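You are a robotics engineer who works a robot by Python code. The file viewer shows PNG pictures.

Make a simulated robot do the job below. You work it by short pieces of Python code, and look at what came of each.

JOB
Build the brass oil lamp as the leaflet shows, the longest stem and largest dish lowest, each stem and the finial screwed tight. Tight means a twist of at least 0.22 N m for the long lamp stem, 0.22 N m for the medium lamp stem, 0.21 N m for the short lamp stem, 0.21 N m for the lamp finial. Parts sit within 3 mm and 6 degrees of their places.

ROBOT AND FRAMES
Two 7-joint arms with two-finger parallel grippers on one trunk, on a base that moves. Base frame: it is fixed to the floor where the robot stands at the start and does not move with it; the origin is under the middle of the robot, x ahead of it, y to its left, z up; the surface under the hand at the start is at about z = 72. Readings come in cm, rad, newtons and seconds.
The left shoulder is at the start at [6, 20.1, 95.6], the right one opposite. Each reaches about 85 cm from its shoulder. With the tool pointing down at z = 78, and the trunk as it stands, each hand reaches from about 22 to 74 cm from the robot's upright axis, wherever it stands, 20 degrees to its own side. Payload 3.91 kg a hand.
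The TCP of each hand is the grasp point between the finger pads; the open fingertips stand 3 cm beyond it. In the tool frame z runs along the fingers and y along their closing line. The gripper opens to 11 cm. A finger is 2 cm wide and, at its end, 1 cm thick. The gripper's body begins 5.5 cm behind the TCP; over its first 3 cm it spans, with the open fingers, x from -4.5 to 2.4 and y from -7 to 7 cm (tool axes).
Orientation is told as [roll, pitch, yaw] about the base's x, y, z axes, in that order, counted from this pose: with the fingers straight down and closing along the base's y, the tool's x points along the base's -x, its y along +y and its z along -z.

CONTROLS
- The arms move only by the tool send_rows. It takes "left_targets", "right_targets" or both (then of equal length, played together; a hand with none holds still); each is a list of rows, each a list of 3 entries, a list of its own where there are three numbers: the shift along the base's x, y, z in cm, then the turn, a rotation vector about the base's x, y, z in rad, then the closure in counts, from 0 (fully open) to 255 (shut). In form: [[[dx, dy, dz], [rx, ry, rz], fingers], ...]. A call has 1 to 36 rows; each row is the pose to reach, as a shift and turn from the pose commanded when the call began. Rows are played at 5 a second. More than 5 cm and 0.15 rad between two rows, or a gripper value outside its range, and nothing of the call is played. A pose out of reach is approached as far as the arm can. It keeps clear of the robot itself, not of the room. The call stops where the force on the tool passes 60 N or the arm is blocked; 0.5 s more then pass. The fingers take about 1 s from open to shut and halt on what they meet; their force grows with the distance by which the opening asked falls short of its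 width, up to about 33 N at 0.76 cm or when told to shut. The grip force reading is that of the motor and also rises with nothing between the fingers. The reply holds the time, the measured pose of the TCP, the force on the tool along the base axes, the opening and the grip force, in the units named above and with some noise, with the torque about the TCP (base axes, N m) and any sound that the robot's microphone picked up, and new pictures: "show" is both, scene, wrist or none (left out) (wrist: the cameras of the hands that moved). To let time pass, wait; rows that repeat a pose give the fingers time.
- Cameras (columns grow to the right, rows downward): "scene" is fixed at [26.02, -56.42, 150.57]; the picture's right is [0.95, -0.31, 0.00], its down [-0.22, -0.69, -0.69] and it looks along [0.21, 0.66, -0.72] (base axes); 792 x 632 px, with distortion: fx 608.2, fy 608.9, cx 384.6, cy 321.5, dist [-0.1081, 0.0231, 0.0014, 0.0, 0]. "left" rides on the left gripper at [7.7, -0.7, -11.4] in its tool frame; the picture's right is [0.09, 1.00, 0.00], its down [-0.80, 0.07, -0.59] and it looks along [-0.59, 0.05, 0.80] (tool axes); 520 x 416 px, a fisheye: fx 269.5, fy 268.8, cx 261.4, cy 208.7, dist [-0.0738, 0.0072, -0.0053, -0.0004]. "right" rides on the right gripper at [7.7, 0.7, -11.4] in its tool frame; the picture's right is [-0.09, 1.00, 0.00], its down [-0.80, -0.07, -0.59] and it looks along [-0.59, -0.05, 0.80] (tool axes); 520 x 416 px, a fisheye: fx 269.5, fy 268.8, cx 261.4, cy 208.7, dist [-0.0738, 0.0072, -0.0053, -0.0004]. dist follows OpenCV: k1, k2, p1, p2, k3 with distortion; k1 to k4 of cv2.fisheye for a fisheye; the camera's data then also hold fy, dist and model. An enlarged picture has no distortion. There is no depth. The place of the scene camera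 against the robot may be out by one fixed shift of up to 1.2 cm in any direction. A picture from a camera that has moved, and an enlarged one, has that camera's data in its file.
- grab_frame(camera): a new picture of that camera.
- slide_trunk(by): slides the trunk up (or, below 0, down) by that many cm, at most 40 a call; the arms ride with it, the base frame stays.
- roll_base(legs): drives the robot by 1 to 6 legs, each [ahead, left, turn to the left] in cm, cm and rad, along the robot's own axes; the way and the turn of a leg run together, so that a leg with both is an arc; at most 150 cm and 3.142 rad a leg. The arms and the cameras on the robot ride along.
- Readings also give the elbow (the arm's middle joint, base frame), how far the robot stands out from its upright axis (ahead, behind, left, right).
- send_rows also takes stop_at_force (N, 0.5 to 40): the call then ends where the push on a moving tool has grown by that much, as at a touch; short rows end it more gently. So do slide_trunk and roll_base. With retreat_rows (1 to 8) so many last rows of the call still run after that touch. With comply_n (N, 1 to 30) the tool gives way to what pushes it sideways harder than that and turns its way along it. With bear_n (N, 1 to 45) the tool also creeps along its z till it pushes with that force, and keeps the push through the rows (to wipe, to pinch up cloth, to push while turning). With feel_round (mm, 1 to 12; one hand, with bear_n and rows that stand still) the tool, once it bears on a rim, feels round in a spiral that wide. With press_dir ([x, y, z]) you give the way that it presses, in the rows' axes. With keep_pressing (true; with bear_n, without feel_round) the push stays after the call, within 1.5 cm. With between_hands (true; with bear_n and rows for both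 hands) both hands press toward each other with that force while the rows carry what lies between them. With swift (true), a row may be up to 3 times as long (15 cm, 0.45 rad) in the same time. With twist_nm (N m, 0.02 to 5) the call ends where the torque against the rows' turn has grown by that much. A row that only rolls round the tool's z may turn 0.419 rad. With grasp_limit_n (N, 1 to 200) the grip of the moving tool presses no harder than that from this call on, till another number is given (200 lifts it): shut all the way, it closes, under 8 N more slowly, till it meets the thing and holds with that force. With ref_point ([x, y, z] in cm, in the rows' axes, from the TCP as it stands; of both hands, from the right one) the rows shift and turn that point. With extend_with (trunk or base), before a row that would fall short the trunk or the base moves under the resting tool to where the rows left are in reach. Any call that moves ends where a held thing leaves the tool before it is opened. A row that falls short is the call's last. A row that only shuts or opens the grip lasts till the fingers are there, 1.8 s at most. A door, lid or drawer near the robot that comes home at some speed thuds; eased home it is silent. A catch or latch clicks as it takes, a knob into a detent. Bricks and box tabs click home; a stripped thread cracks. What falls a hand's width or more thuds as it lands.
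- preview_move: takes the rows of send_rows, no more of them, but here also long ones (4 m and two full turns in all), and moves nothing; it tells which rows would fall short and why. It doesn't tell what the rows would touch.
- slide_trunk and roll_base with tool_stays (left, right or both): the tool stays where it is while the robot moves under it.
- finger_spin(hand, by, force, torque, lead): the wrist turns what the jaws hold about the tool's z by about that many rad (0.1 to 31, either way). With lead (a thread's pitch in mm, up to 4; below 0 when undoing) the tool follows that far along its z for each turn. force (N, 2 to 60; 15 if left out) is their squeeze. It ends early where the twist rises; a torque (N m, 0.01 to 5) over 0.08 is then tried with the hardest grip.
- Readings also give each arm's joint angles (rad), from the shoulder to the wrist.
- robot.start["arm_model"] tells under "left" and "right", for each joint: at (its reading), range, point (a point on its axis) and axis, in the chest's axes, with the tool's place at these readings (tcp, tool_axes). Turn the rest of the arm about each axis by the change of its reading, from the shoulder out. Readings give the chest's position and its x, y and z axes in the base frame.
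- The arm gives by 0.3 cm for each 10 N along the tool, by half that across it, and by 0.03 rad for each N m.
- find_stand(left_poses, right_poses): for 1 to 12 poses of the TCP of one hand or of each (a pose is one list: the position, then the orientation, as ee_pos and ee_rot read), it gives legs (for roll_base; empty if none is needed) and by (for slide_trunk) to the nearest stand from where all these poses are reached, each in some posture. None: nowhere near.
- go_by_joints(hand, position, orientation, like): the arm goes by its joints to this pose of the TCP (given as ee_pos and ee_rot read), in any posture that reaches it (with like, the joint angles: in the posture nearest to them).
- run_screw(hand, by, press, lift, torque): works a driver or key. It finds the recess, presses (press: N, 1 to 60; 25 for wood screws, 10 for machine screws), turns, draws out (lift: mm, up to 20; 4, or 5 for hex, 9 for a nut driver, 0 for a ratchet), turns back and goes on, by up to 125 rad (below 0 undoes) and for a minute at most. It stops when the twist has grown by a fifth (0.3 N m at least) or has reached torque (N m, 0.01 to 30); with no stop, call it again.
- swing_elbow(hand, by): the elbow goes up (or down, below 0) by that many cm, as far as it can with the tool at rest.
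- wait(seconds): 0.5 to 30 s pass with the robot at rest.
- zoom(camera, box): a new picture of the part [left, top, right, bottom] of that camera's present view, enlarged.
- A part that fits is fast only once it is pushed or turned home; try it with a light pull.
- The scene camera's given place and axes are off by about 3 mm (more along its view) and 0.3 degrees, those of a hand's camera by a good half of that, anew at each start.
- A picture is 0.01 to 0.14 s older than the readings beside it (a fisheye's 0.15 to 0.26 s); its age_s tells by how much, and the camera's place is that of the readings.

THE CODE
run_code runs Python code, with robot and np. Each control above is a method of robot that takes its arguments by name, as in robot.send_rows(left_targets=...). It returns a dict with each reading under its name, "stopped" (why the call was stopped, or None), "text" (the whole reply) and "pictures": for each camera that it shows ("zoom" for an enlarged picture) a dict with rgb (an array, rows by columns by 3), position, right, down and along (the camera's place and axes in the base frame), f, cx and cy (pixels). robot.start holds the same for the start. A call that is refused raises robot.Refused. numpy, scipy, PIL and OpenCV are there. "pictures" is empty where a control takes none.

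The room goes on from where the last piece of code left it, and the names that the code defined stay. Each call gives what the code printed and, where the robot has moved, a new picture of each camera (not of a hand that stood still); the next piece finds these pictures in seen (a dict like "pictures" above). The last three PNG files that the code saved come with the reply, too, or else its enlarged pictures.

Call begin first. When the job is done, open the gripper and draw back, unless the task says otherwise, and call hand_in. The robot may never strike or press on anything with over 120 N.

Request:
begin()

```text
The code runs in /workdir/runs/start0.
time: 0.0
left_ee_pos: [30.79, 37.49, 99.6]
left_ee_rot: [0.001, 0.002, 0.0]
left_force: [0.7, -0.2, 0.4]
left_torque: [-0.02, 0.01, 0.02]
left_finger_gap: 11.01
left_gripper_force: 0.1
left_joint angles: [0.318, -0.147, 0.01, 1.862, -0.342, 1.33, -0.241]
left_elbow: [1.23, 30.39, 127.16]
right_ee_pos: [30.85, 2.74, 98.21]
right_ee_rot: [0.0, 0.0, 0.001]
right_force: [0.7, 0.5, -0.5]
right_torque: [0.0, 0.02, -0.02]
right_finger_gap: 10.98
right_gripper_force: 0.0
right_joint angles: [-0.555, 0.405, 0.403, 1.787, -0.37, 1.295, 1.11]
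right_elbow: [17.08, -24.27, 127.3]
trunk travel left (down, up): [-40.0, 19.0]
robot x, y, heading: [-0.3, -0.03, 0.0]
stands out: [35.8, 28.7, 44.5, 30.9]
chest position: [0.11, 0.03, 95.57]
chest axes: [[1.0, 0.0, -0.001], [0.0, 1.0, -0.0008], [0.001, 0.0008, 1.0]]
at 0 s; pictures: scene, right, left
```

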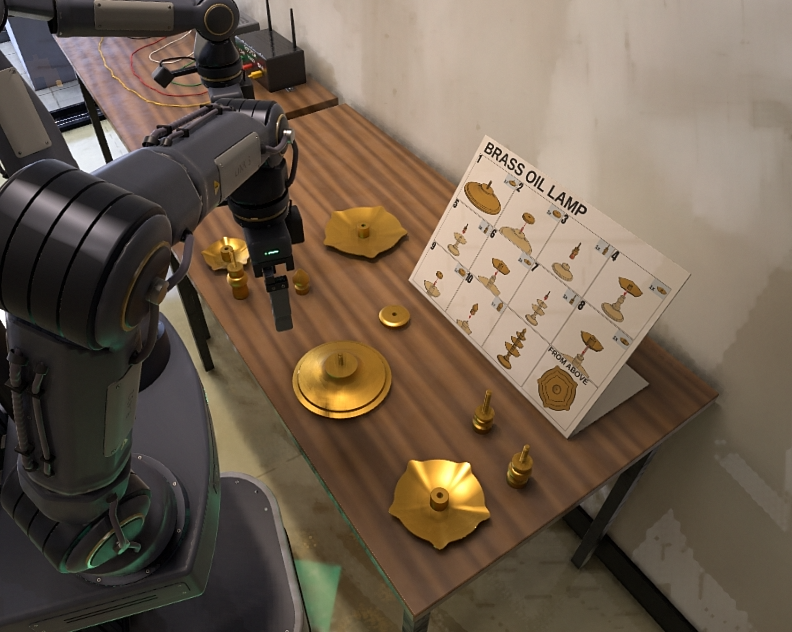

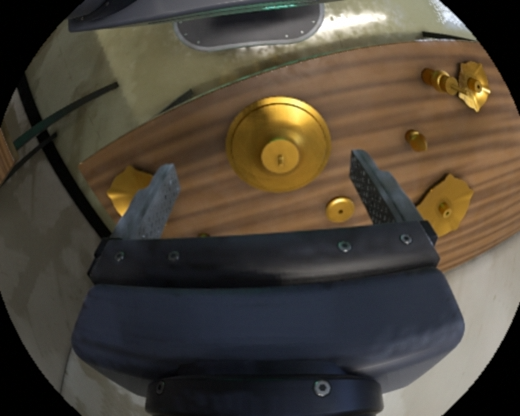

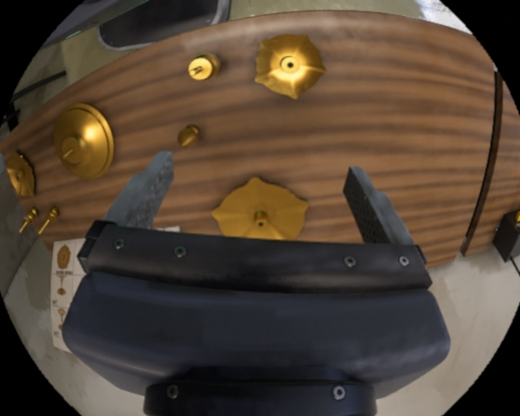

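```python
from PIL import Image
import cv2
print(robot.start.keys())
print(robot.start['pictures']['scene'].keys())
def save(p,name):
    Image.fromarray(np.asarray(p['rgb']).astype(np.uint8)).save(name)
r=robot.zoom(camera='scene',box=[400,125,700,445]); print(r['text']); save(r['pictures']['zoom'],'z1.png')
r=robot.zoom(camera='scene',box=[440,145,600,290]); save(r['pictures']['zoom'],'z2.png')
r=robot.zoom(camera='scene',box=[405,240,565,380]); save(r['pictures']['zoom'],'z3.png')
```

```text
dict_keys(['stopped', 'text', 'time', 'left_ee_pos', 'left_ee_rot', 'left_force', 'left_torque', 'left_finger_gap', 'left_gripper_force', 'left_joint angles', 'left_elbow', 'right_ee_pos', 'right_ee_rot', 'right_force', 'right_torque', 'right_finger_gap', 'right_gripper_force', 'right_joint angles', 'right_elbow', 'trunk travel left (down, up)', 'robot x, y, heading', 'stands out', 'chest position', 'chest axes', 'pictures', 'arm_model'])
dict_keys(['position', 'right', 'down', 'along', 'f', 'cx', 'cy', 'fy', 'dist', 'model', 'age_s', 'rgb'])
1.90 times; it has an f, cx and cy of its own
at 0 s; pictures: z1.png, z2.png, z3.png
```

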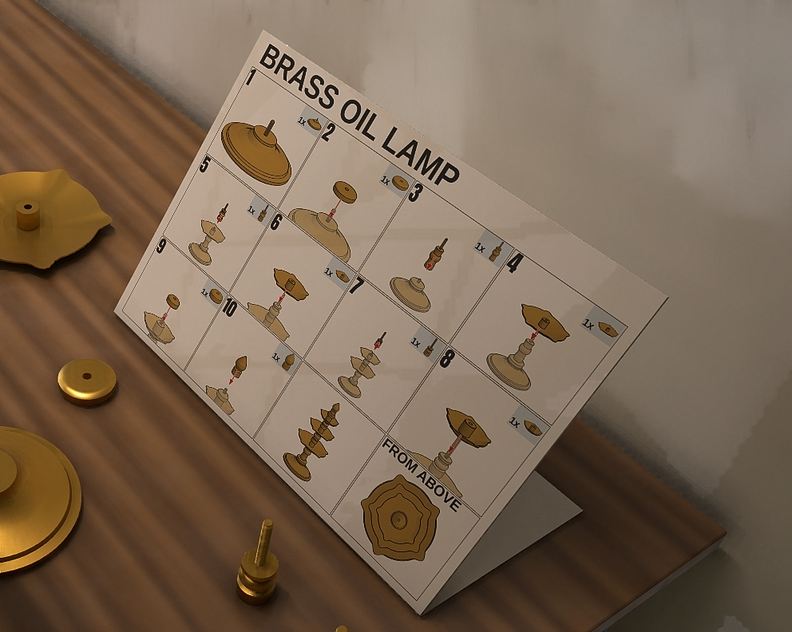

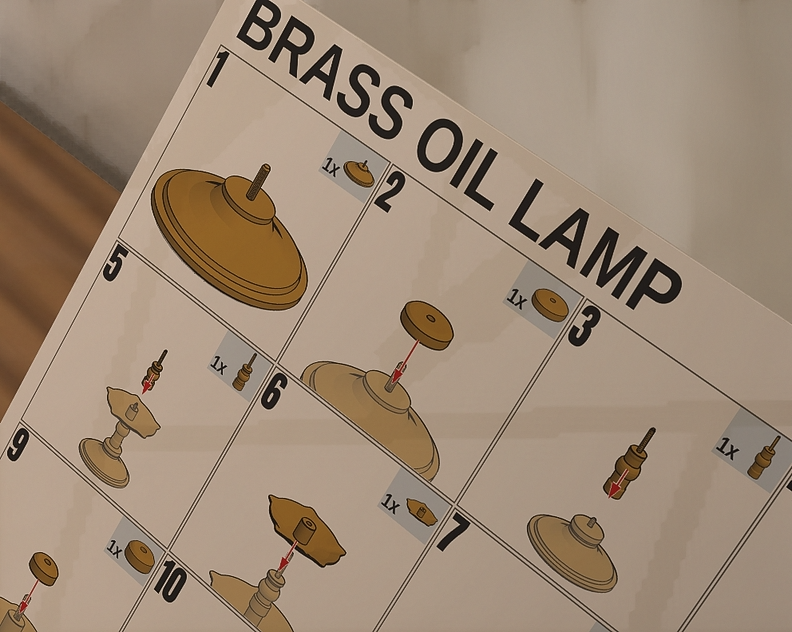

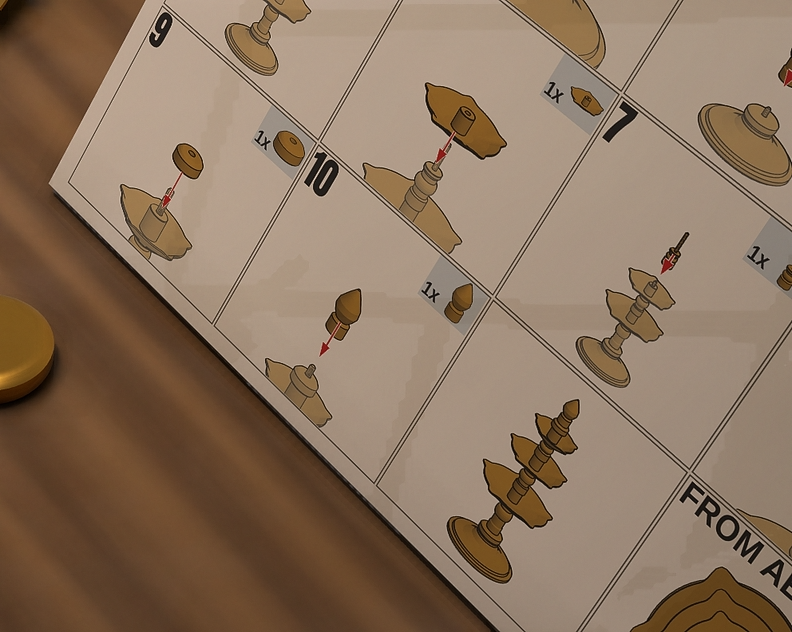

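```python
r=robot.zoom(camera='scene',box=[490,300,640,445]); save(r['pictures']['zoom'],'z1.png')
r=robot.zoom(camera='scene',box=[540,225,690,360]); save(r['pictures']['zoom'],'z2.png')
r=robot.zoom(camera='scene',box=[190,180,430,345]); save(r['pictures']['zoom'],'z3.png')
```

```text
at 0 s; pictures: z1.png, z2.png, z3.png
```

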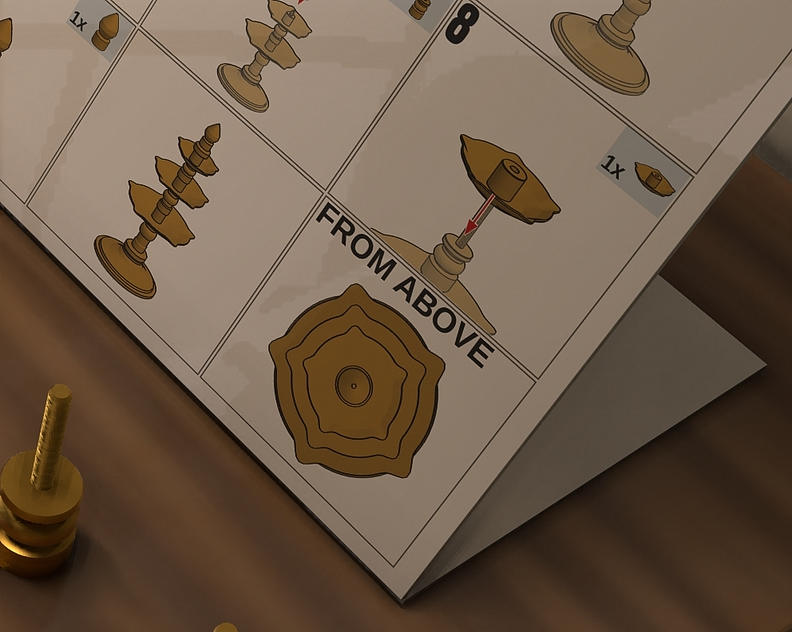

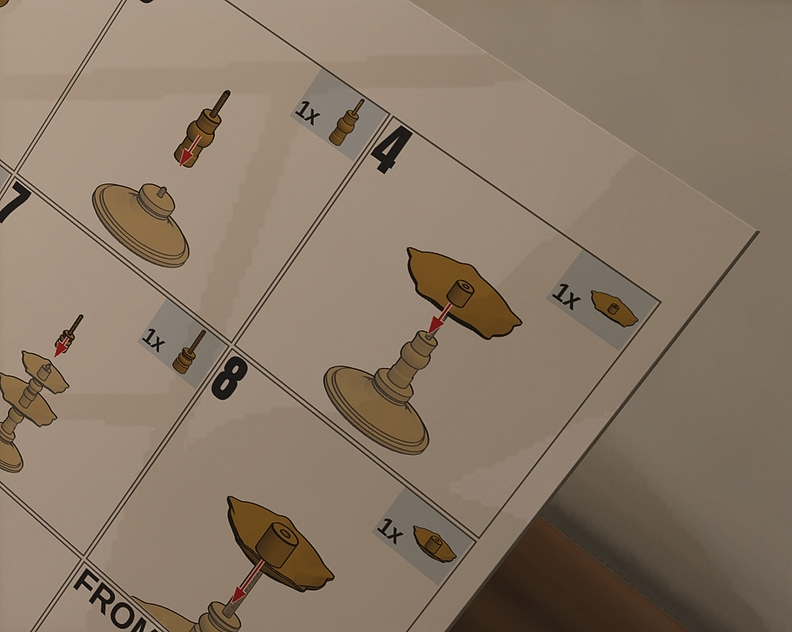

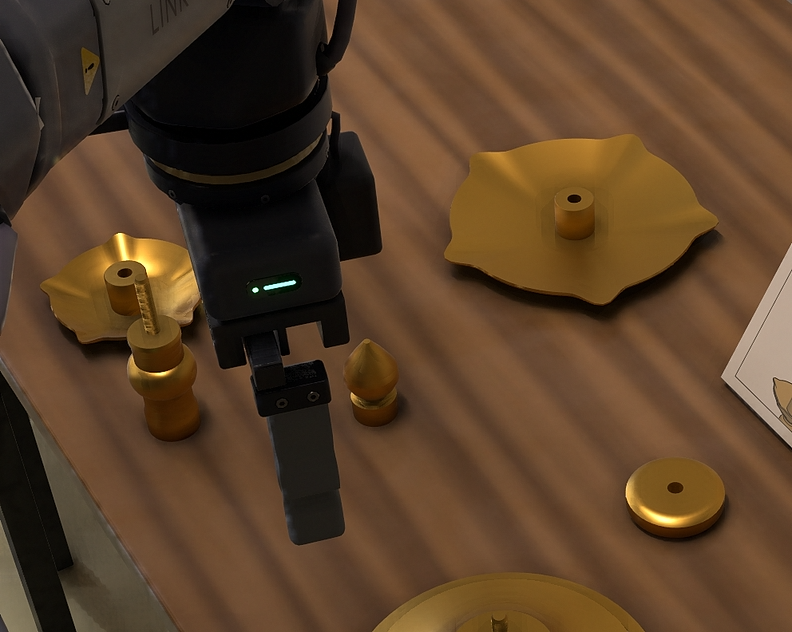

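```python
r=robot.zoom(camera='scene',box=[370,370,570,560]); save(r['pictures']['zoom'],'z1.png')
r=robot.zoom(camera='scene',box=[275,290,425,430]); save(r['pictures']['zoom'],'z2.png')
r=robot.zoom(camera='left',box=[150,10,350,170]); save(r['pictures']['zoom'],'z3.png')
import json
print(robot.start['arm_model'])
```

```text
{'left': {'at': [0.31782, -0.14626, 0.00977, 1.86227, -0.34174, 1.32959, -0.24173], 'range': [[-2.25147, 2.25147], [-1.46608, 2.05949], [-2.56563, 2.56563], [0.03491, 2.6529], [-2.86234, 2.86234], [-2.00713, 2.00713], [-3.00197, 3.00197]], 'point': [[5.92, 14.56, -15.08], [5.9, 20.07, 0.04], [4.49, 23.07, 9.63], [1.19, 30.06, 31.99], [10.61, 32.39, 29.61], [30.61, 37.32, 24.57], [30.62, 37.33, 17.57]], 'axis': [[-0.0009, 0.3422, 0.9396], [-0.3122, 0.8926, -0.3254], [0.1395, -0.2957, -0.9451], [-0.303, 0.8958, -0.325], [-0.943, -0.2327, 0.2378], [-0.2395, 0.9709, 0.0005], [-0.001, -0.0008, 1.0]], 'slides': [False, False, False, False, False, False, False], 'tcp': [30.63, 37.34, 4.07], 'tool_axes': [[-1.0, -0.0001, -0.001], [-0.0001, 1.0, 0.0008], [0.001, 0.0008, -1.0]]}, 'right': {'at': [-0.55554, 0.40509, 0.40317, 1.78687, -0.37018, 1.29521, 1.11038], 'range': [[-2.25147, 2.25147], [-1.46608, 2.05949], [-2.56563, 2.56563], [0.03491, 2.6529], [-2.86234, 2.86234], [-2.00713, 2.00713], [-3.00197, 3.00197]], 'point': [[5.92, -14.68, -15.1], [5.9, -20.21, 0.01], [9.29, -21.44, 9.49], [17.19, -24.29, 31.61], [21.46, -15.68, 28.91], [30.54, 2.61, 23.16], [30.55, 2.62, 16.16]], 'axis': [[0.0009, 0.3436, -0.9391], [-0.5277, 0.7979, 0.2914], [0.3339, -0.1206, 0.9349], [-0.7919, 0.5022, 0.3476], [0.4279, 0.8623, -0.2709], [-0.8959, 0.4444, -0.0006], [0.0012, 0.0009, -1.0]], 'slides': [False, False, False, False, False, False, False], 'tcp': [30.56, 2.63, 2.66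], 'tool_axes': [[-1.0, 0.0001, -0.0012], [0.0001, 1.0, 0.0009], [0.0012, 0.0009, -1.0]]}}
at 0 s; pictures: z1.png, z2.png, z3.png
```

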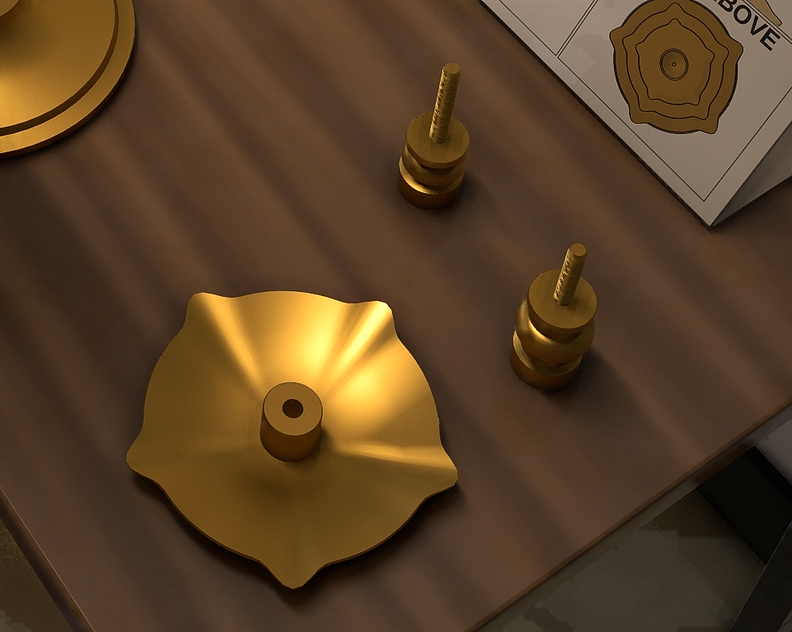

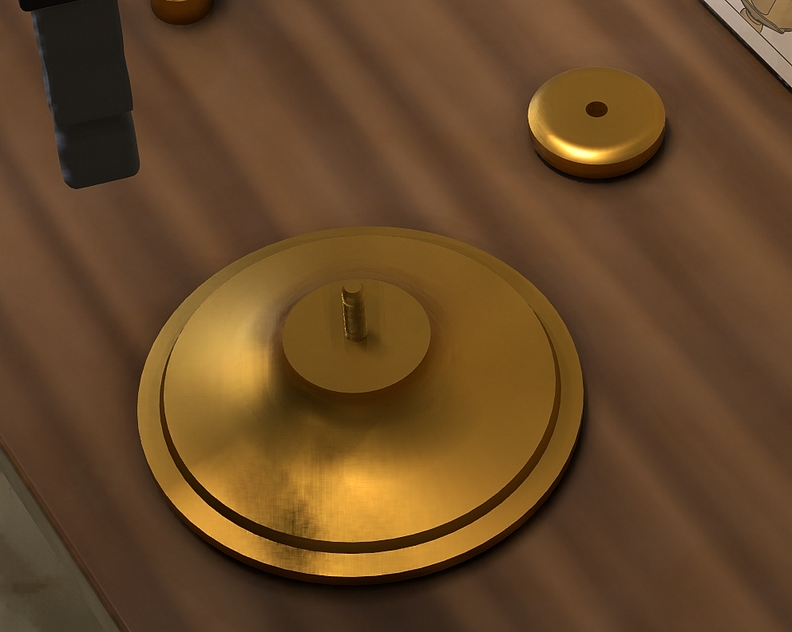

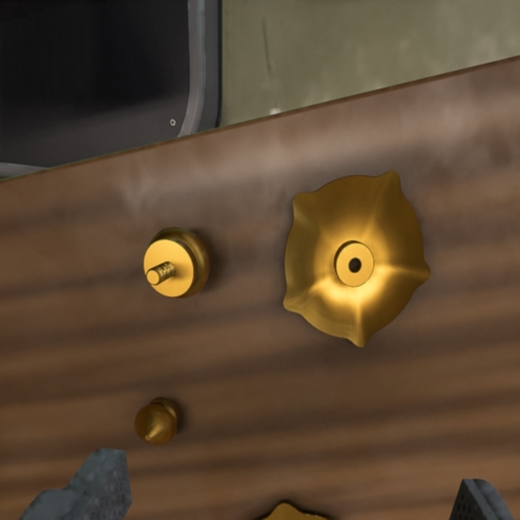

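```python
from scipy.spatial.transform import Rotation as Rot
np.set_printoptions(precision=3,suppress=True)
def ray(p,u,v):
    K=np.array([[p['f'],0,p['cx']],[0,p.get('fy',p['f']),p['cy']],[0,0,1.]])
    pt=np.array([[[u,v]]],float)
    m=p.get('model')
    d=p.get('dist')
    if d is None or not np.any(d):
        x,y=(u-K[0,2])/K[0,0],(v-K[1,2])/K[1,1]
    elif m and 'fish' in m:
        x,y=cv2.fisheye.undistortPoints(pt,K,np.array(d,float))[0,0]
    else:
        x,y=cv2.undistortPointsIter(pt,K,np.array(d,float),None,None,(3,50,1e-9))[0,0]
    w=x*np.array(p['right'])+y*np.array(p['down'])+np.array(p['along'])
    return np.array(p['position'],float),w/np.linalg.norm(w)
def onz(p,u,v,z):
    o,w=ray(p,u,v); return o+w*(z-o[2])/w[2]
def proj(p,P):
    P=np.atleast_2d(np.array(P,float))-np.array(p['position'])
    c=np.stack([P@np.array(p['right']),P@np.array(p['down']),P@np.array(p['along'])],1)
    K=np.array([[p['f'],0,p['cx']],[0,p.get('fy',p['f']),p['cy']],[0,0,1.]])
    m=p.get('model'); d=p.get('dist')
    if d is None or not np.any(d):
        return np.stack([K[0,0]*c[:,0]/c[:,2]+K[0,2],K[1,1]*c[:,1]/c[:,2]+K[1,2]],1)
    if m and 'fish' in m:
        return cv2.fisheye.projectPoints(c[None],np.zeros(3),np.zeros(3),K,np.array(d,float))[0][0]
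    return cv2.projectPoints(c,np.zeros(3),np.zeros(3),K,np.array(d,float))[0][:,0]
def tri(obs):
    A=np.zeros((3,3));b=np.zeros(3);rs=[]
    for p,u,v in obs:
        o,w=ray(p,u,v); M=np.eye(3)-np.outer(w,w); A+=M;b+=M@o;rs.append((o,M))
    X=np.linalg.solve(A,b)
    return X,[round(float(np.linalg.norm(M@(X-o))),2) for o,M in rs]
S0=robot.start['pictures']
for k in S0: print(k,{a:b for a,b in S0[k].items() if a!='rgb'})
print({a:b for a,b in r['pictures']['zoom'].items() if a!='rgb'})
sc,L,R=S0['scene'],S0['left'],S0['right']
print('base stud',tri([(sc,341.5,355),(R,280.5,163),(L,66,153)]))
print('collar',tri([(sc,394.5,314),(R,341.5,211)]))
print('big dish',tri([(sc,363.5,226),(R,447,212),(L,260.5,222)]))
print('small dish',tri([(sc,227.5,248.5),(R,479,87),(L,289.5,64)]))
print('finial',tri([(sc,301,269),(L,183.5,142)]))
for n,u,v in [('med dish',439,495),('short',484,427),('med',518,480),('long',240,293),('fin',302,290)]:
    print(n,onz(sc,u,v,72))
for u,v in [(418,614),(718,396),(339,104),(180,262)]: print(onz(sc,u,v,72))
```

```text
scene {'position': array([ 26.02, -56.42, 150.57]), 'right': array([ 0.951, -0.31 ,  0.   ]), 'down': array([-0.225, -0.689, -0.69 ]), 'along': array([ 0.214,  0.656, -0.724]), 'f': 608.2, 'cx': 384.6, 'cy': 321.5, 'fy': 608.9, 'dist': array([-0.108,  0.023,  0.001,  0.   ,  0.   ]), 'model': 'radial', 'age_s': 0.083}
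right {'position': array([ 22.97,   3.42, 109.61]), 'right': array([ 0.088,  0.996, -0.001]), 'down': array([ 0.8  , -0.07 ,  0.595]), 'along': array([ 0.593, -0.053, -0.804]), 'f': 269.5, 'cx': 261.4, 'cy': 208.7, 'fy': 268.8, 'dist': array([-0.074,  0.007, -0.005, -0.   ]), 'model': 'fisheye', 'age_s': 0.259}
left {'position': array([ 23.15,  36.81, 110.99]), 'right': array([-0.089,  0.996, -0.001]), 'down': array([0.802, 0.072, 0.594]), 'along': array([ 0.591,  0.052, -0.805]), 'f': 269.5, 'cx': 261.4, 'cy': 208.7, 'fy': 268.8, 'dist': array([-0.074,  0.007, -0.005, -0.   ]), 'model': 'fisheye', 'age_s': 0.198}
{'position': array([ 23.15,  36.81, 110.99]), 'right': array([-0.089,  0.996, -0.001]), 'down': array([0.802, 0.072, 0.594]), 'along': array([ 0.591,  0.052, -0.805]), 'f': 481.4, 'cx': 295.4, 'cy': 559.1, 'age_s': 0.198}
base stud (array([38.918,  4.604, 77.774]), [0.12, 0.26, 0.17])
collar (array([51.149, 14.755, 73.467]), [0.18, 0.18])
big dish (array([52.813, 39.176, 74.584]), [0.14, 0.19, 0.08])
small dish (array([25.636, 40.691, 74.752]), [0.45, 0.26, 0.19])
finial (array([37.348, 27.21 , 77.27 ]), [0.08, 0.08])
med dish [ 46.036 -19.813  72.   ]
short [ 56.808 -11.315  72.   ]
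med [ 57.735 -21.242  72.   ]
long [25.653 30.157 72.   ]
fin [36.964 27.285 72.   ]
[ 37.606 -34.283  72.   ]
[ 96.204 -18.358  72.   ]
[62.949 97.594 72.   ]
[15.446 42.963 72.   ]
at 0 s; pictures: none, as the robot has not moved
```

```python
R0=np.diag([-1.,1,-1])
ST=dict(robot.start)
def upd(r):
    for k,v in r.items():
        if k not in('pictures',): ST[k]=v
    return r
def pos(h): return np.array(ST[h+'_ee_pos'],float)
def rotm(h): return Rot.from_euler('xyz',ST[h+'_ee_rot']).as_matrix()@R0
def RM(roll=0,pitch=0,yaw=0): return Rot.from_euler('xyz',[roll,pitch,yaw]).as_matrix()@R0
def eul(M): return Rot.from_matrix(M@R0.T).as_euler('xyz')
GR={'left':0,'right':0}
def brief(r,hs=('left','right')):
    s='t=%.1f stopped=%s'%(r['time'],r['stopped'])
    for h in hs:
        s+='\n  %s pos %s rot %s F %s T %s gap %.2f gf %.1f'%(h,np.array(r[h+'_ee_pos']),np.array(r[h+'_ee_rot']),np.array(r[h+'_force']),np.array(r[h+'_torque']),r[h+'_finger_gap'],r[h+'_gripper_force'])
    known=('time','left_','right_','trunk travel','robot x','stands out','chest ')
    for l in r['text'].split('\n'):
        if not l.startswith(known): s+='\n  | '+l
    print(s)
def mkrows(h,p=None,M=None,g=None,step=3.0,rstep=0.12,n=None):
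    dp=np.zeros(3) if p is None else np.array(p,float)-pos(h)
    rv=np.zeros(3) if M is None else Rot.from_matrix(M@rotm(h).T).as_rotvec()
    if g is None: g=GR[h]
    if n is None: n=max(1,int(np.ceil(np.linalg.norm(dp)/step)),int(np.ceil(np.linalg.norm(rv)/rstep)))
    return [[(dp*(i+1)/n).tolist(),(rv*(i+1)/n).tolist(),int(g)] for i in range(n)]
def move(h,p=None,M=None,g=None,step=3.0,rstep=0.12,hold=0,quiet=False,**kw):
    rows=mkrows(h,p,M,g,step,rstep)
    rows+= [rows[-1]]*hold
    r=upd(robot.send_rows(**{h+'_targets':rows},**kw))
    GR[h]=rows[-1][2]
    if not quiet: brief(r,(h,))
    return r
def rel(h,d=(0,0,0),rv=(0,0,0),g=None,step=3.0,rstep=0.12,hold=0,quiet=False,n=None,**kw):
    d=np.array(d,float);rv=np.array(rv,float)
    if g is None: g=GR[h]
    if n is None: n=max(1,int(np.ceil(np.linalg.norm(d)/step)),int(np.ceil(np.linalg.norm(rv)/rstep)))
    rows=[[(d*(i+1)/n).tolist(),(rv*(i+1)/n).tolist(),int(g)] for i in range(n)]
    rows+=[rows[-1]]*hold
    r=upd(robot.send_rows(**{h+'_targets':rows},**kw))
    GR[h]=int(g)
    if not quiet: brief(r,(h,))
    return r
def grab(c): return robot.grab_frame(camera=c)['pictures'][c]
def zoom(c,box,name=None):
    p=robot.zoom(camera=c,box=[int(round(b)) for b in box])['pictures']['zoom']
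    if name: save(p,name)
    return p
r=move('left',[45,48,108])
r=move('right',[42,-8,106])
print(r['text'])
```

```text
t=2.6 stopped=None
  left pos [ 44.9   47.88 108.02] rot [0.    0.002 0.   ] F [ 0.7 -0.3 -0.2] T [ 0.01  0.03 -0.02] gap 11.01 gf 0.0
  | left joints allow a turn about the tool's z of: [2.618, -3.665]
t=4.8 stopped=None
  right pos [ 41.86  -8.01 105.89] rot [-0.002  0.002  0.001] F [ 0.1  0.9 -0.5] T [-0.02 -0.01 -0.01] gap 10.98 gf 0.1
  | right joints allow a turn about the tool's z of: [2.443, -4.189]
time: 4.8
left_ee_pos: [44.9, 47.86, 108.02]
left_ee_rot: [0.0, 0.002, 0.0]
left_force: [-0.8, -0.6, -0.2]
left_torque: [-0.01, -0.01, -0.01]
left_finger_gap: 11.01
left_gripper_force: 0.1
left_joint angles: [0.346, 0.349, -0.026, 0.937, -0.319, 1.717, -0.438]
left_elbow: [16.68, 34.65, 123.88]
right_ee_pos: [41.86, -8.01, 105.89]
right_ee_rot: [-0.002, 0.002, 0.001]
right_force: [0.1, 0.9, -0.5]
right_torque: [-0.02, -0.01, -0.01]
right_finger_gap: 10.98
right_gripper_force: 0.1
right_joint angles: [-0.325, 0.36, 0.311, 1.447, -0.389, 1.569, 0.672]
right_elbow: [17.31, -27.24, 126.6]
right joints allow a turn about the tool's z of: [2.443, -4.189]
trunk travel left (down, up): [-40.0, 19.0]
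robot x, y, heading: [-0.3, -0.03, 0.0]
stands out: [50.0, 28.7, 54.9, 35.1]
chest position: [0.07, 0.04, 95.79]
chest axes: [[1.0, 0.0, -0.0017], [0.0, 1.0, -0.0008], [0.0017, 0.0008, 1.0]]
at 5 s; pictures: scene, right, left
```

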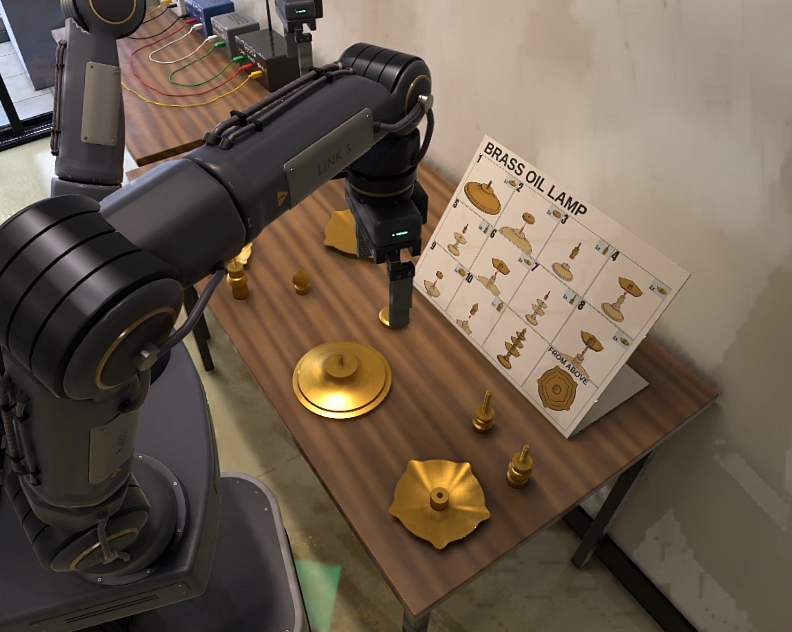

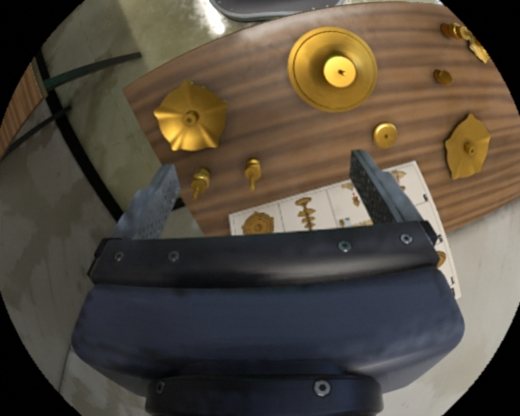

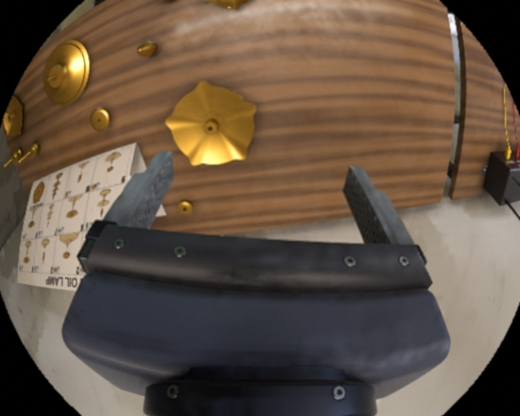

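```python
L1=seen['left']; R1=seen['right']
print(onz(L1,185,207,73))
z=zoom('left',[130,150,240,260],'z1.png')
z2=zoom('right',[140,20,400,230],'z2.png')
for u,v in [(137,144),(165,215),(20,287)]: print(onz(L1,u,v,72))
print(onz(sc,409,282,72),onz(sc,567,437,72),onz(sc,649,384,72))
print(tri([(sc,690,274),(L1,17,284)]))
```

```text
[72.341 33.39  73.   ]
[57.803 23.289 72.   ]
[75.895 27.835 72.   ]
[142.855 -88.278  72.   ]
[56.828 23.114 72.   ] [ 68.163 -17.055  72.   ] [ 86.449 -12.424  72.   ]
(array([ 82.679, -13.294,  98.437]), [0.2, 0.2])
at 5 s; pictures: z1.png, z2.png
```

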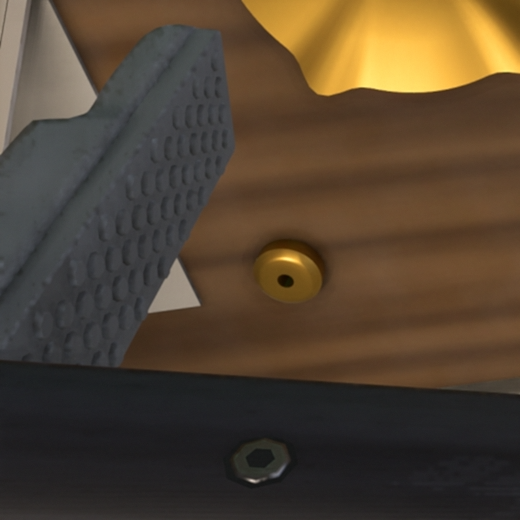

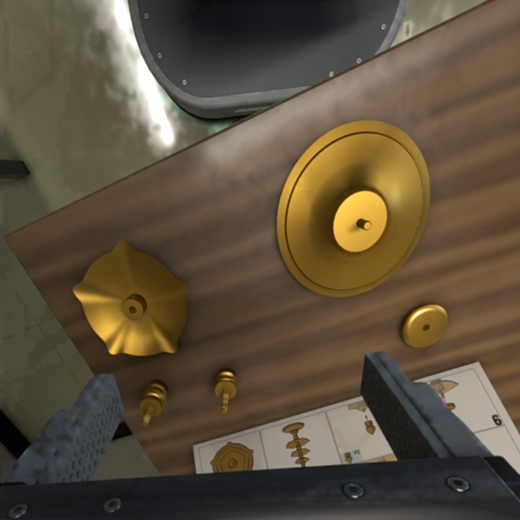

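```python
def zat(c,P,half=30,name=None):
    p=grab(c); u,v=proj(p,P)[0]
    W,H=(792,632) if c=='scene' else (520,416)
    u=min(max(u,half),W-half); v=min(max(v,half),H-half)
    return zoom(c,[u-half,v-half,u+half,v+half],name)
print(tri([(sc,439.5,493),(R1,190,119)]))
r=move('right',[45,-21.5,88])
r=move('left',[52.8,39.2,88])
a=zat('right',[45,-21.5,74.7],70,'z1.png')
b=zat('left',[52.8,39.2,74.7],80,'z2.png')
print({k:v for k,v in a.items() if k!='rgb'},a['rgb'].shape)
```

```text
(array([ 45.776, -20.48 ,  74.014]), [0.07, 0.07])
t=7.0 stopped=None
  right pos [ 44.9  -21.6   88.04] rot [-0.002  0.002  0.001] F [ 0.3 -0.1  0. ] T [-0.01 -0.02 -0.02] gap 10.98 gf 0.1
  | right joints allow a turn about the tool's z of: [4.014, -3.665]
t=9.8 stopped=None
  left pos [52.97 39.31 88.  ] rot [0.    0.002 0.   ] F [-0.4 -0.4 -1.4] T [ 0.03  0.01 -0.01] gap 11.01 gf 0.0
  | left joints allow a turn about the tool's z of: [3.142, -4.014]
{'position': array([ 37.09, -20.78,  99.54]), 'right': array([ 0.087,  0.996, -0.003]), 'down': array([ 0.802, -0.069,  0.594]), 'along': array([ 0.592, -0.054, -0.804]), 'f': 805.6, 'cx': 257.5, 'cy': 569.8, 'age_s': 0.252} (520, 520, 3)
at 10 s; pictures: scene, right, left, z1.png, z2.png
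```

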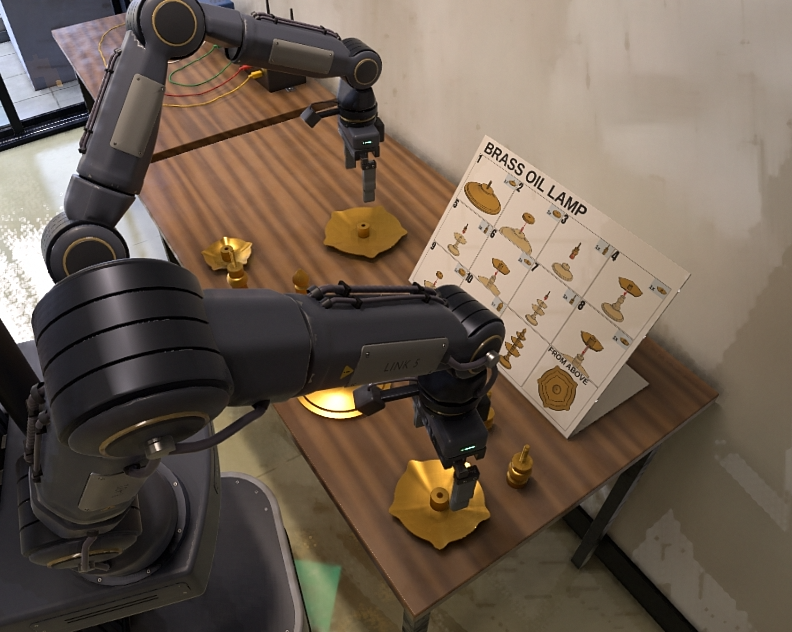

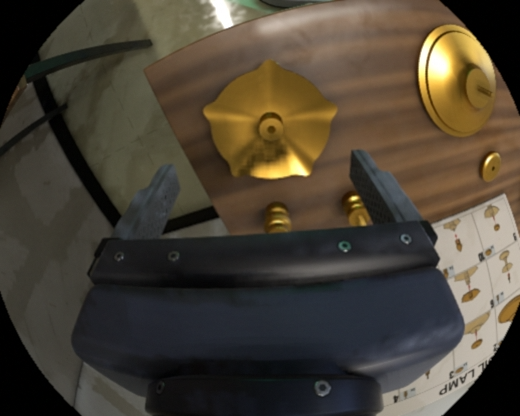

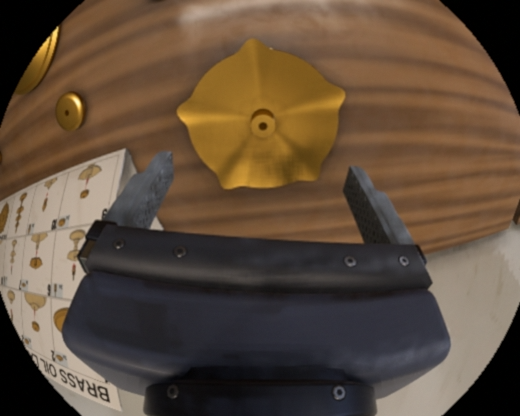

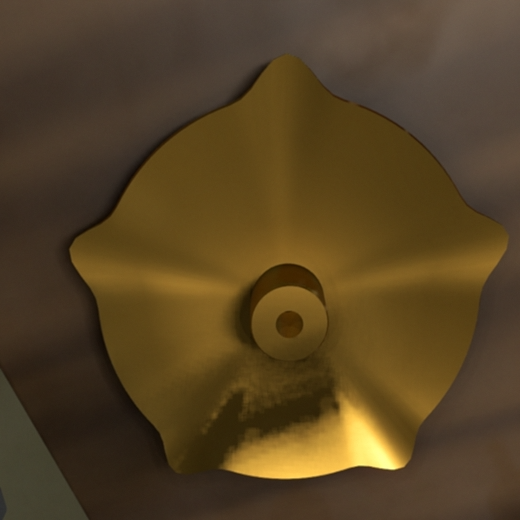

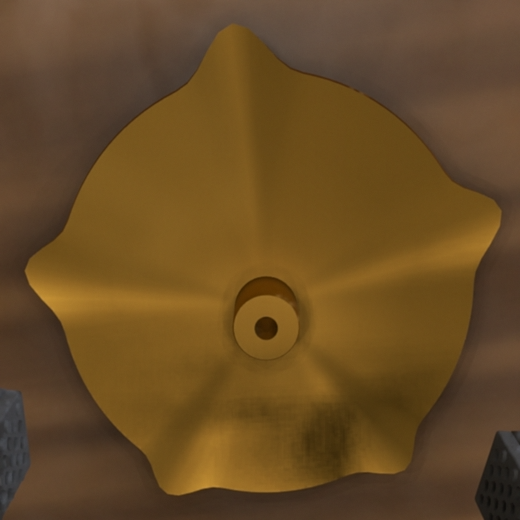

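```python
from scipy import ndimage, optimize
def gray(p): return np.asarray(p['rgb']).astype(np.float32)@np.array([.4,.45,.15],np.float32)
def rect(p,C,half=2.0,res=0.01,col=False):
    # top view of plane z=C[2]; rows: -x (up = +x), cols: -y (left=+y)
    n=int(round(half/res)); a=np.arange(-n,n+1)*res
    X=C[0]-a[:,None]+0*a[None]; Y=C[1]-a[None]+0*a[:,None]
    uv=proj(p,np.stack([X.ravel(),Y.ravel(),np.full(X.size,C[2])],1)).reshape(2*n+1,2*n+1,2).astype(np.float32)
    src=np.asarray(p['rgb']).astype(np.uint8) if col else gray(p)
    return cv2.remap(src,uv[...,0],uv[...,1],cv2.INTER_LINEAR)
def fitc(p,C,r,tol=0.08,sign=0,ang=(0,2*np.pi),it=3,na=90):
    C=np.array(C,float); g=ndimage.gaussian_filter(gray(p),1.0)
    for k in range(it):
        th=np.linspace(ang[0],ang[1],na,endpoint=False); rr=r+np.linspace(-tol,tol,41)
        P=np.stack([C[0]+np.outer(np.cos(th),rr),C[1]+np.outer(np.sin(th),rr),np.full((na,41),C[2])],-1)
        uv=proj(p,P.reshape(-1,3)); I=ndimage.map_coordinates(g,[uv[:,1],uv[:,0]],order=1,mode='nearest').reshape(na,41)
        D=np.gradient(I,axis=1); D=np.abs(D) if sign==0 else sign*D
        j=D[:,1:-1].argmax(1)+1; w=D[np.arange(na),j]
        Q=P[np.arange(na),j,:2]; ok=w>0.2*np.median(w)
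        f=lambda x:(np.linalg.norm(Q[ok]-x[:2],axis=1)-x[2])
        s=optimize.least_squares(f,[C[0],C[1],r],loss='cauchy',f_scale=0.01)
        C[:2]=s.x[:2]; r=s.x[2]; tol=max(tol*0.7,0.04)
    return C,r,float(np.median(np.abs(f(s.x))))
def findhole(p,C,r=0.37,half=1.2):
    I=rect(p,C,half+r*2,0.02); n=int(r*2/0.02); a=np.arange(-n,n+1)*0.02; d=np.hypot(a[:,None],a[None])
    T=np.where(d<r,0,1).astype(np.float32)
    m=cv2.matchTemplate(I,T,cv2.TM_CCOEFF_NORMED); i,j=np.unravel_index(m.argmax(),m.shape); c=(m.shape[0]-1)/2
    C2=np.array([C[0]-(i-c)*0.02,C[1]-(j-c)*0.02,C[2]])
    return fitc(p,C2,r,0.1,+1)+(float(m.max()),)
def tile(ims,name,cols=4,size=260):
    ims=[cv2.resize(np.asarray(i).astype(np.uint8),(size,size),interpolation=cv2.INTER_AREA) for i in ims]
    while len(ims)%cols: ims.append(np.zeros_like(ims[0]))
    Image.fromarray(np.vstack([np.hstack(ims[i:i+cols]) for i in range(0,len(ims),cols)])).save(name)
def drawc(p,circs):
    im=np.ascontiguousarray(np.asarray(p['rgb']).astype(np.uint8)); th=np.linspace(0,2*np.pi,48,endpoint=False)
    for C,r in circs:
        for u,v in proj(p,np.stack([C[0]+r*np.cos(th),C[1]+r*np.sin(th),np.full(48,C[2])],1)):
            if abs(u)<5000 and abs(v)<5000: cv2.circle(im,(int(round(u)),int(round(v))),1,(0,255,255),-1)
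    return im
CAL={'left':[],'right':[]}
def calshot(h,C):
    r=upd(robot.wait(seconds=0.5))
    p=zat(h,C,40); c,rad,e,m=findhole(p,C)
    CAL[h].append(dict(p=p,c=c,pos=pos(h),M=rotm(h)))
    print(h,pos(h),np.array(ST[h+'_ee_rot']),'->',c,round(rad,3),round(e,3),round(m,2),'camtool',rotm(h).T@(p['position']-pos(h)))
    return drawc(p,[(c,rad)])
ims=[]
Cl=np.array([52.8,39.2,74.5])
for d,yaw in [((0,0,88),0),((0,0,80),0),((0,0,80),-1.0),((0,0,80),-2.0),((0,0,88),-2.0),((-5,0,82),-1.0),((-5,3,82),0),((2,5,84),0)]:
    move('left',[Cl[0]+d[0],Cl[1]+d[1],d[2]],RM(yaw=yaw),quiet=True,rstep=0.14)
    ims.append(calshot('left',Cl))
tile(ims,'z1.png')
```

```text
left [52.79 39.24 87.92] [0.    0.002 0.   ] -> [53.514 39.463 74.5  ] 0.435 0.002 0.8 camtool [  7.843  -0.7   -11.554]
left [52.74 39.12 79.89] [0.    0.002 0.   ] -> [53.526 39.346 74.5  ] 0.429 0.002 0.78 camtool [  7.613  -0.75  -11.405]
left [52.81 39.17 80.16] [ 0.    -0.003 -1.002] -> [53.426 39.436 74.5  ] 0.433 0.002 0.6 camtool [  7.792  -0.694 -11.393]
left [52.73 39.2  79.99] [-0.005 -0.002 -1.993] -> [53.903 39.999 74.5  ] 0.401 0.018 0.41 camtool [  7.692  -0.65  -11.362]
left [52.67 39.28 88.01] [ 0.005 -0.004 -2.002] -> [53.411 39.444 74.5  ] 0.433 0.003 0.82 camtool [  7.74   -0.652 -11.514]
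left [48.02 39.29 82.  ] [ 0.003  0.002 -1.005] -> [53.494 39.313 74.5  ] 0.433 0.002 0.8 camtool [  7.524  -0.865 -11.398]
left [47.83 41.99 81.96] [-0.006  0.     0.001] -> [53.46  39.437 74.5  ] 0.43 0.002 0.83 camtool [  7.781  -0.67  -11.346]
left [54.73 44.27 84.08] [ 0.001 -0.001  0.001] -> [53.537 39.423 74.5  ] 0.434 0.002 0.8 camtool [  7.759  -0.721 -11.378]
at 26 s; pictures: scene, left, z1.png
```

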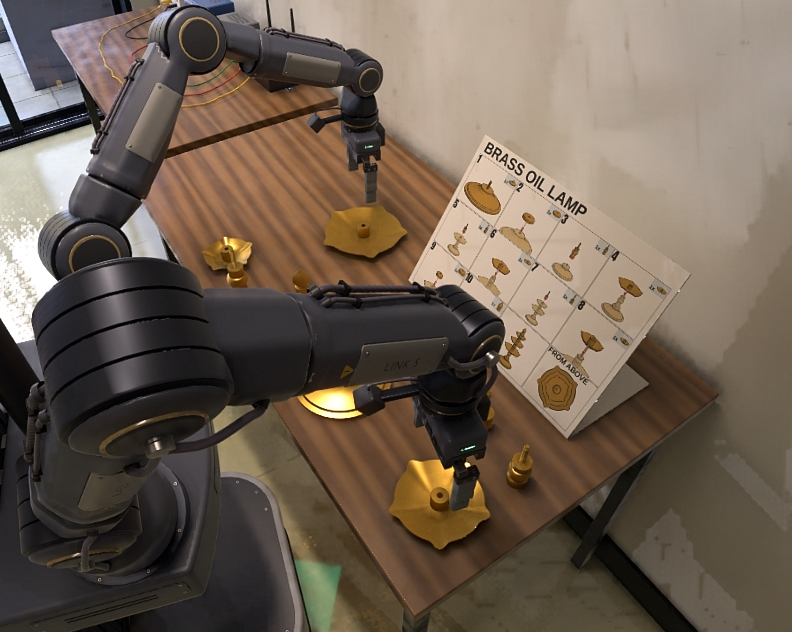

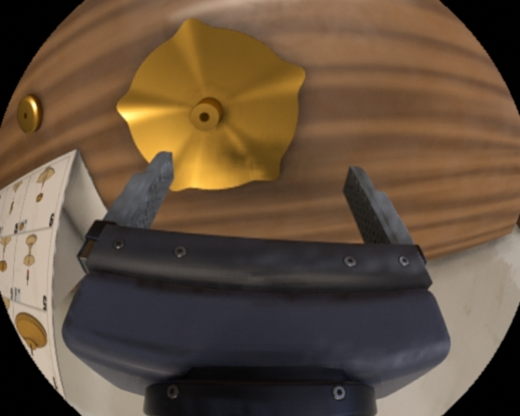

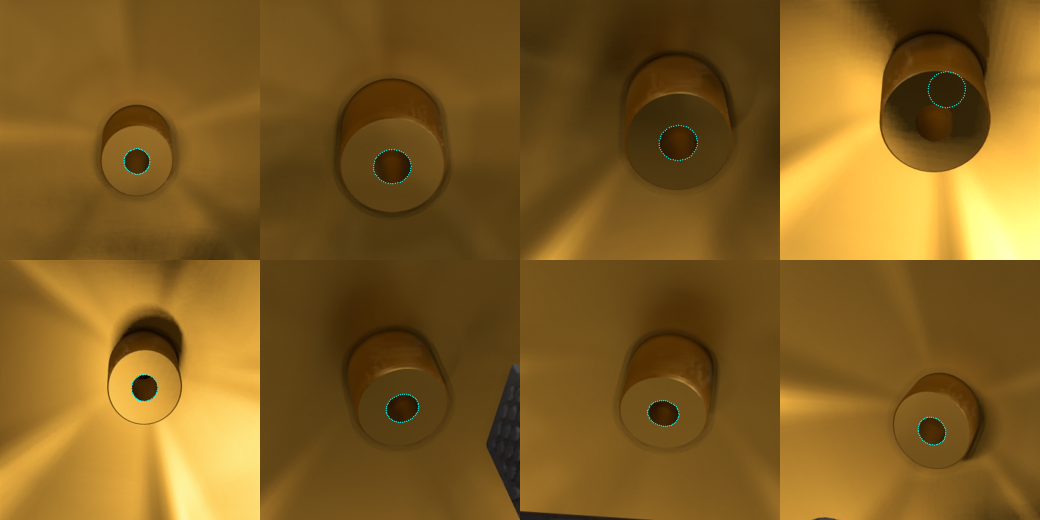

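```python
for i in range(4):
    r=robot.grab_frame(camera='left'); print(r['pictures']['left']['position'],r['pictures']['left']['along'],r.get('left_ee_pos'),list(r.keys()))
for i in range(4):
    r=robot.wait(seconds=0.5); print(r['left_ee_pos'],r['left_ee_rot'],grab('left')['position'])
ims=[]
Cr=np.array([45.8,-20.5,74.5])
for d,yaw in [((0,0,88),0),((0,0,84),0),((0,0,84),1.0),((0,0,84),2.0),((0,0,88),2.0),((0,0,86),-1.0),((-5,0,81),0),((-4,-4,81),0),((-2,4,84),0)]:
    move('right',[Cr[0]+d[0],Cr[1]+d[1],d[2]],RM(yaw=yaw),quiet=True,rstep=0.14)
    ims.append(calshot('right',Cr))
tile(ims,'z1.png',cols=5,size=220)
```

```text
[46.96 43.53 95.45] [ 0.593  0.052 -0.804] None ['stopped', 'text', 'taken', 'pictures']
[46.96 43.53 95.45] [ 0.593  0.052 -0.804] None ['stopped', 'text', 'taken', 'pictures']
[46.96 43.53 95.45] [ 0.593  0.052 -0.804] None ['stopped', 'text', 'taken', 'pictures']
[46.96 43.53 95.45] [ 0.593  0.052 -0.804] None ['stopped', 'text', 'taken', 'pictures']
[54.73, 44.28, 84.09] [0.001, -0.001, 0.001] [46.96 43.53 95.45]
[54.73, 44.28, 84.09] [0.001, -0.001, 0.001] [46.96 43.53 95.45]
[54.73, 44.28, 84.08] [0.001, -0.001, 0.001] [46.96 43.53 95.45]
[54.73, 44.28, 84.08] [0.001, -0.001, 0.001] [46.96 43.53 95.45]
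right [ 45.82 -20.53  87.99] [-0.002  0.002  0.001] -> [ 46.087 -20.571  74.5  ] 0.432 0.002 0.77 camtool [  7.632   0.855 -11.386]
right [ 45.83 -20.56  84.  ] [ 0.004 -0.003  0.001] -> [ 45.977 -20.541  74.5  ] 0.436 0.002 0.62 camtool [  7.825   0.844 -11.56 ]
right [ 45.72 -20.4   83.89] [ 0.    -0.001  0.995] -> [ 45.947 -20.548  74.5  ] 0.436 0.002 0.77 camtool [  7.538   0.702 -11.698]
right [ 45.84 -20.5   84.18] [0.001 0.003 2.001] -> [ 45.887 -20.666  74.5  ] 0.433 0.001 0.81 camtool [  7.658   0.66  -11.406]
right [ 45.69 -20.54  88.03] [-0.003 -0.006  2.   ] -> [ 45.956 -20.806  74.5  ] 0.43 0.002 0.83 camtool [  7.729   0.543 -11.378]
right [ 45.92 -20.4   85.88] [-0.003  0.006 -1.002] -> [ 45.987 -20.692  74.5  ] 0.436 0.002 0.66 camtool [  7.747   0.6   -11.606]
right [ 40.84 -20.49  80.92] [ 0.005 -0.006  0.006] -> [ 45.967 -20.646  74.5  ] 0.434 0.002 0.73 camtool [  7.717   0.635 -11.613]
right [ 41.82 -24.5   81.27] [-0.003  0.005 -0.002] -> [ 46.112 -20.542  74.5  ] 0.435 0.002 0.81 camtool [  7.709   0.68  -11.454]
right [ 43.68 -16.6   83.97] [0.003 0.004 0.   ] -> [ 44.601 -21.209  74.5  ] 0.313 0.02 0.43 camtool [  7.816   0.795 -11.506]
at 47 s; pictures: scene, right, z1.png
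```

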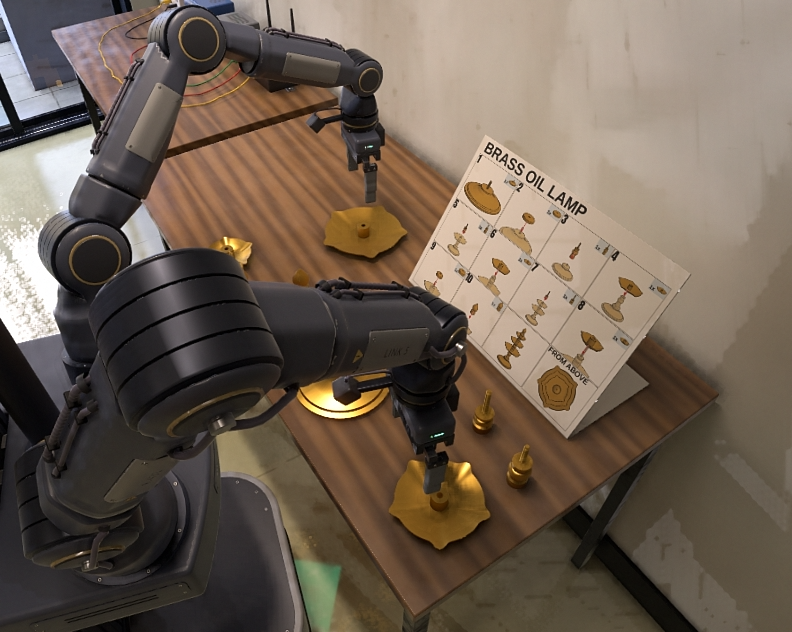

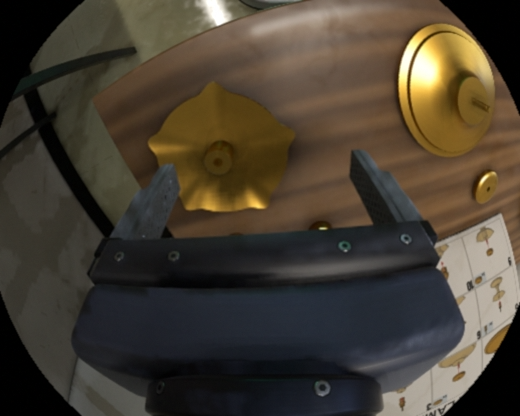

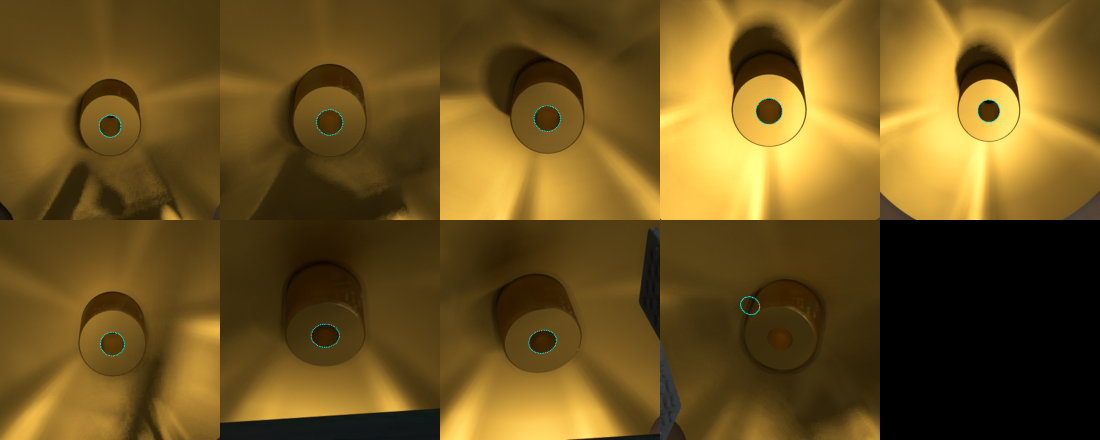

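```python
CT={'left':np.array([7.7,-0.7,-11.4]),'right':np.array([7.7,0.7,-11.4])}
def camR(p): return np.stack([p['right'],p['down'],p['along']],1)
for h,bad in (('left',[3]),('right',[8])):
    D=[c for i,c in enumerate(CAL[h]) if i not in bad]
    Rt=Rot.from_matrix([c['M'].T@camR(c['p']) for c in CAL[h]])
    print(h,'rot scatter',(Rt*Rt.mean().inv()).as_rotvec().std(0), 'mean t',np.mean([c['M'].T@(c['p']['position']-c['pos']) for c in CAL[h]],0))
    for w in (0,0.5,1):
        def res(x):
            out=[]
            for c in D:
                p=c['p']; d=c['c']-p['position']; d/=np.linalg.norm(d)
                o=w*p['position']+(1-w)*(c['pos']+c['M']@CT[h])+c['M']@x[3:6]
                d=Rot.from_rotvec(c['M']@x[6:9]).apply(d)
                e=(x[:3]-o)-d*((x[:3]-o)@d); out+=list(e/0.06)
            return np.array(out+list(x[3:6]/0.12)+list(x[6:9]/0.002))
        s=optimize.least_squares(res,list(D[0]['c'])+[0]*6)
        print(w,s.x,np.sqrt(np.mean(res(s.x)[:-6]**2)*1.5)*0.06)
```

```text
left rot scatter [0.001 0.001 0.001] mean t [  7.718  -0.713 -11.419]
0 [53.489 39.504 74.563  0.021  0.061 -0.004 -0.     0.001  0.001] 0.0568615949087691
0.5 [53.481 39.478 74.503  0.039  0.053 -0.001  0.     0.001  0.   ] 0.029445394187131598
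1 [53.474 39.452 74.443  0.058  0.046  0.002  0.     0.    -0.   ] 0.03533540100466625
right rot scatter [0.001 0.002 0.001] mean t [  7.708   0.702 -11.512]
0 [ 45.964 -20.75   74.539  -0.017  -0.113   0.005   0.      0.      0.   ] 0.06936512081847128
0.5 [ 45.974 -20.712  74.576  -0.015  -0.091   0.005   0.     -0.      0.   ] 0.04559071712599968
1 [ 45.985 -20.675  74.613  -0.013  -0.07    0.005   0.001  -0.     -0.   ] 0.054798569999475195
at 47 s; pictures: none, as the robot has not moved
```

```python
COFF={'left':np.array([0.04,0.05,0]),'right':np.array([-0.015,-0.09,0])}
def fixp(h,p):
    p=dict(p); M=rotm(h)
    o=0.5*(np.array(p['position'])+pos(h)+M@CT[h])
    p['tcp']=o-M@CT[h]; p['M']=M
    p['position']=o+M@COFF[h]
    return p
def look(h,P,half=40,name=None): return fixp(h,zat(h,P,half,name))
def tcp(h): return fixp(h,grab(h))['tcp']
move('right',[52,-16.5,90],RM(),quiet=True); upd(robot.wait(seconds=.5))
a1=look('right',[57,-21.5,76],40); a2=look('right',[56.5,-11.5,76],40)
move('left',[45,25,92],RM(),quiet=True)
move('left',[36,10,88],RM(),quiet=True); upd(robot.wait(seconds=.5))
b1=look('left',[39,4.6,75.5],45)
tile([a1['rgb'],a2['rgb']],'z1.png',cols=2,size=520); save(b1,'z2.png')
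```

```text
at 53 s; pictures: scene, right, left, z1.png, z2.png
```

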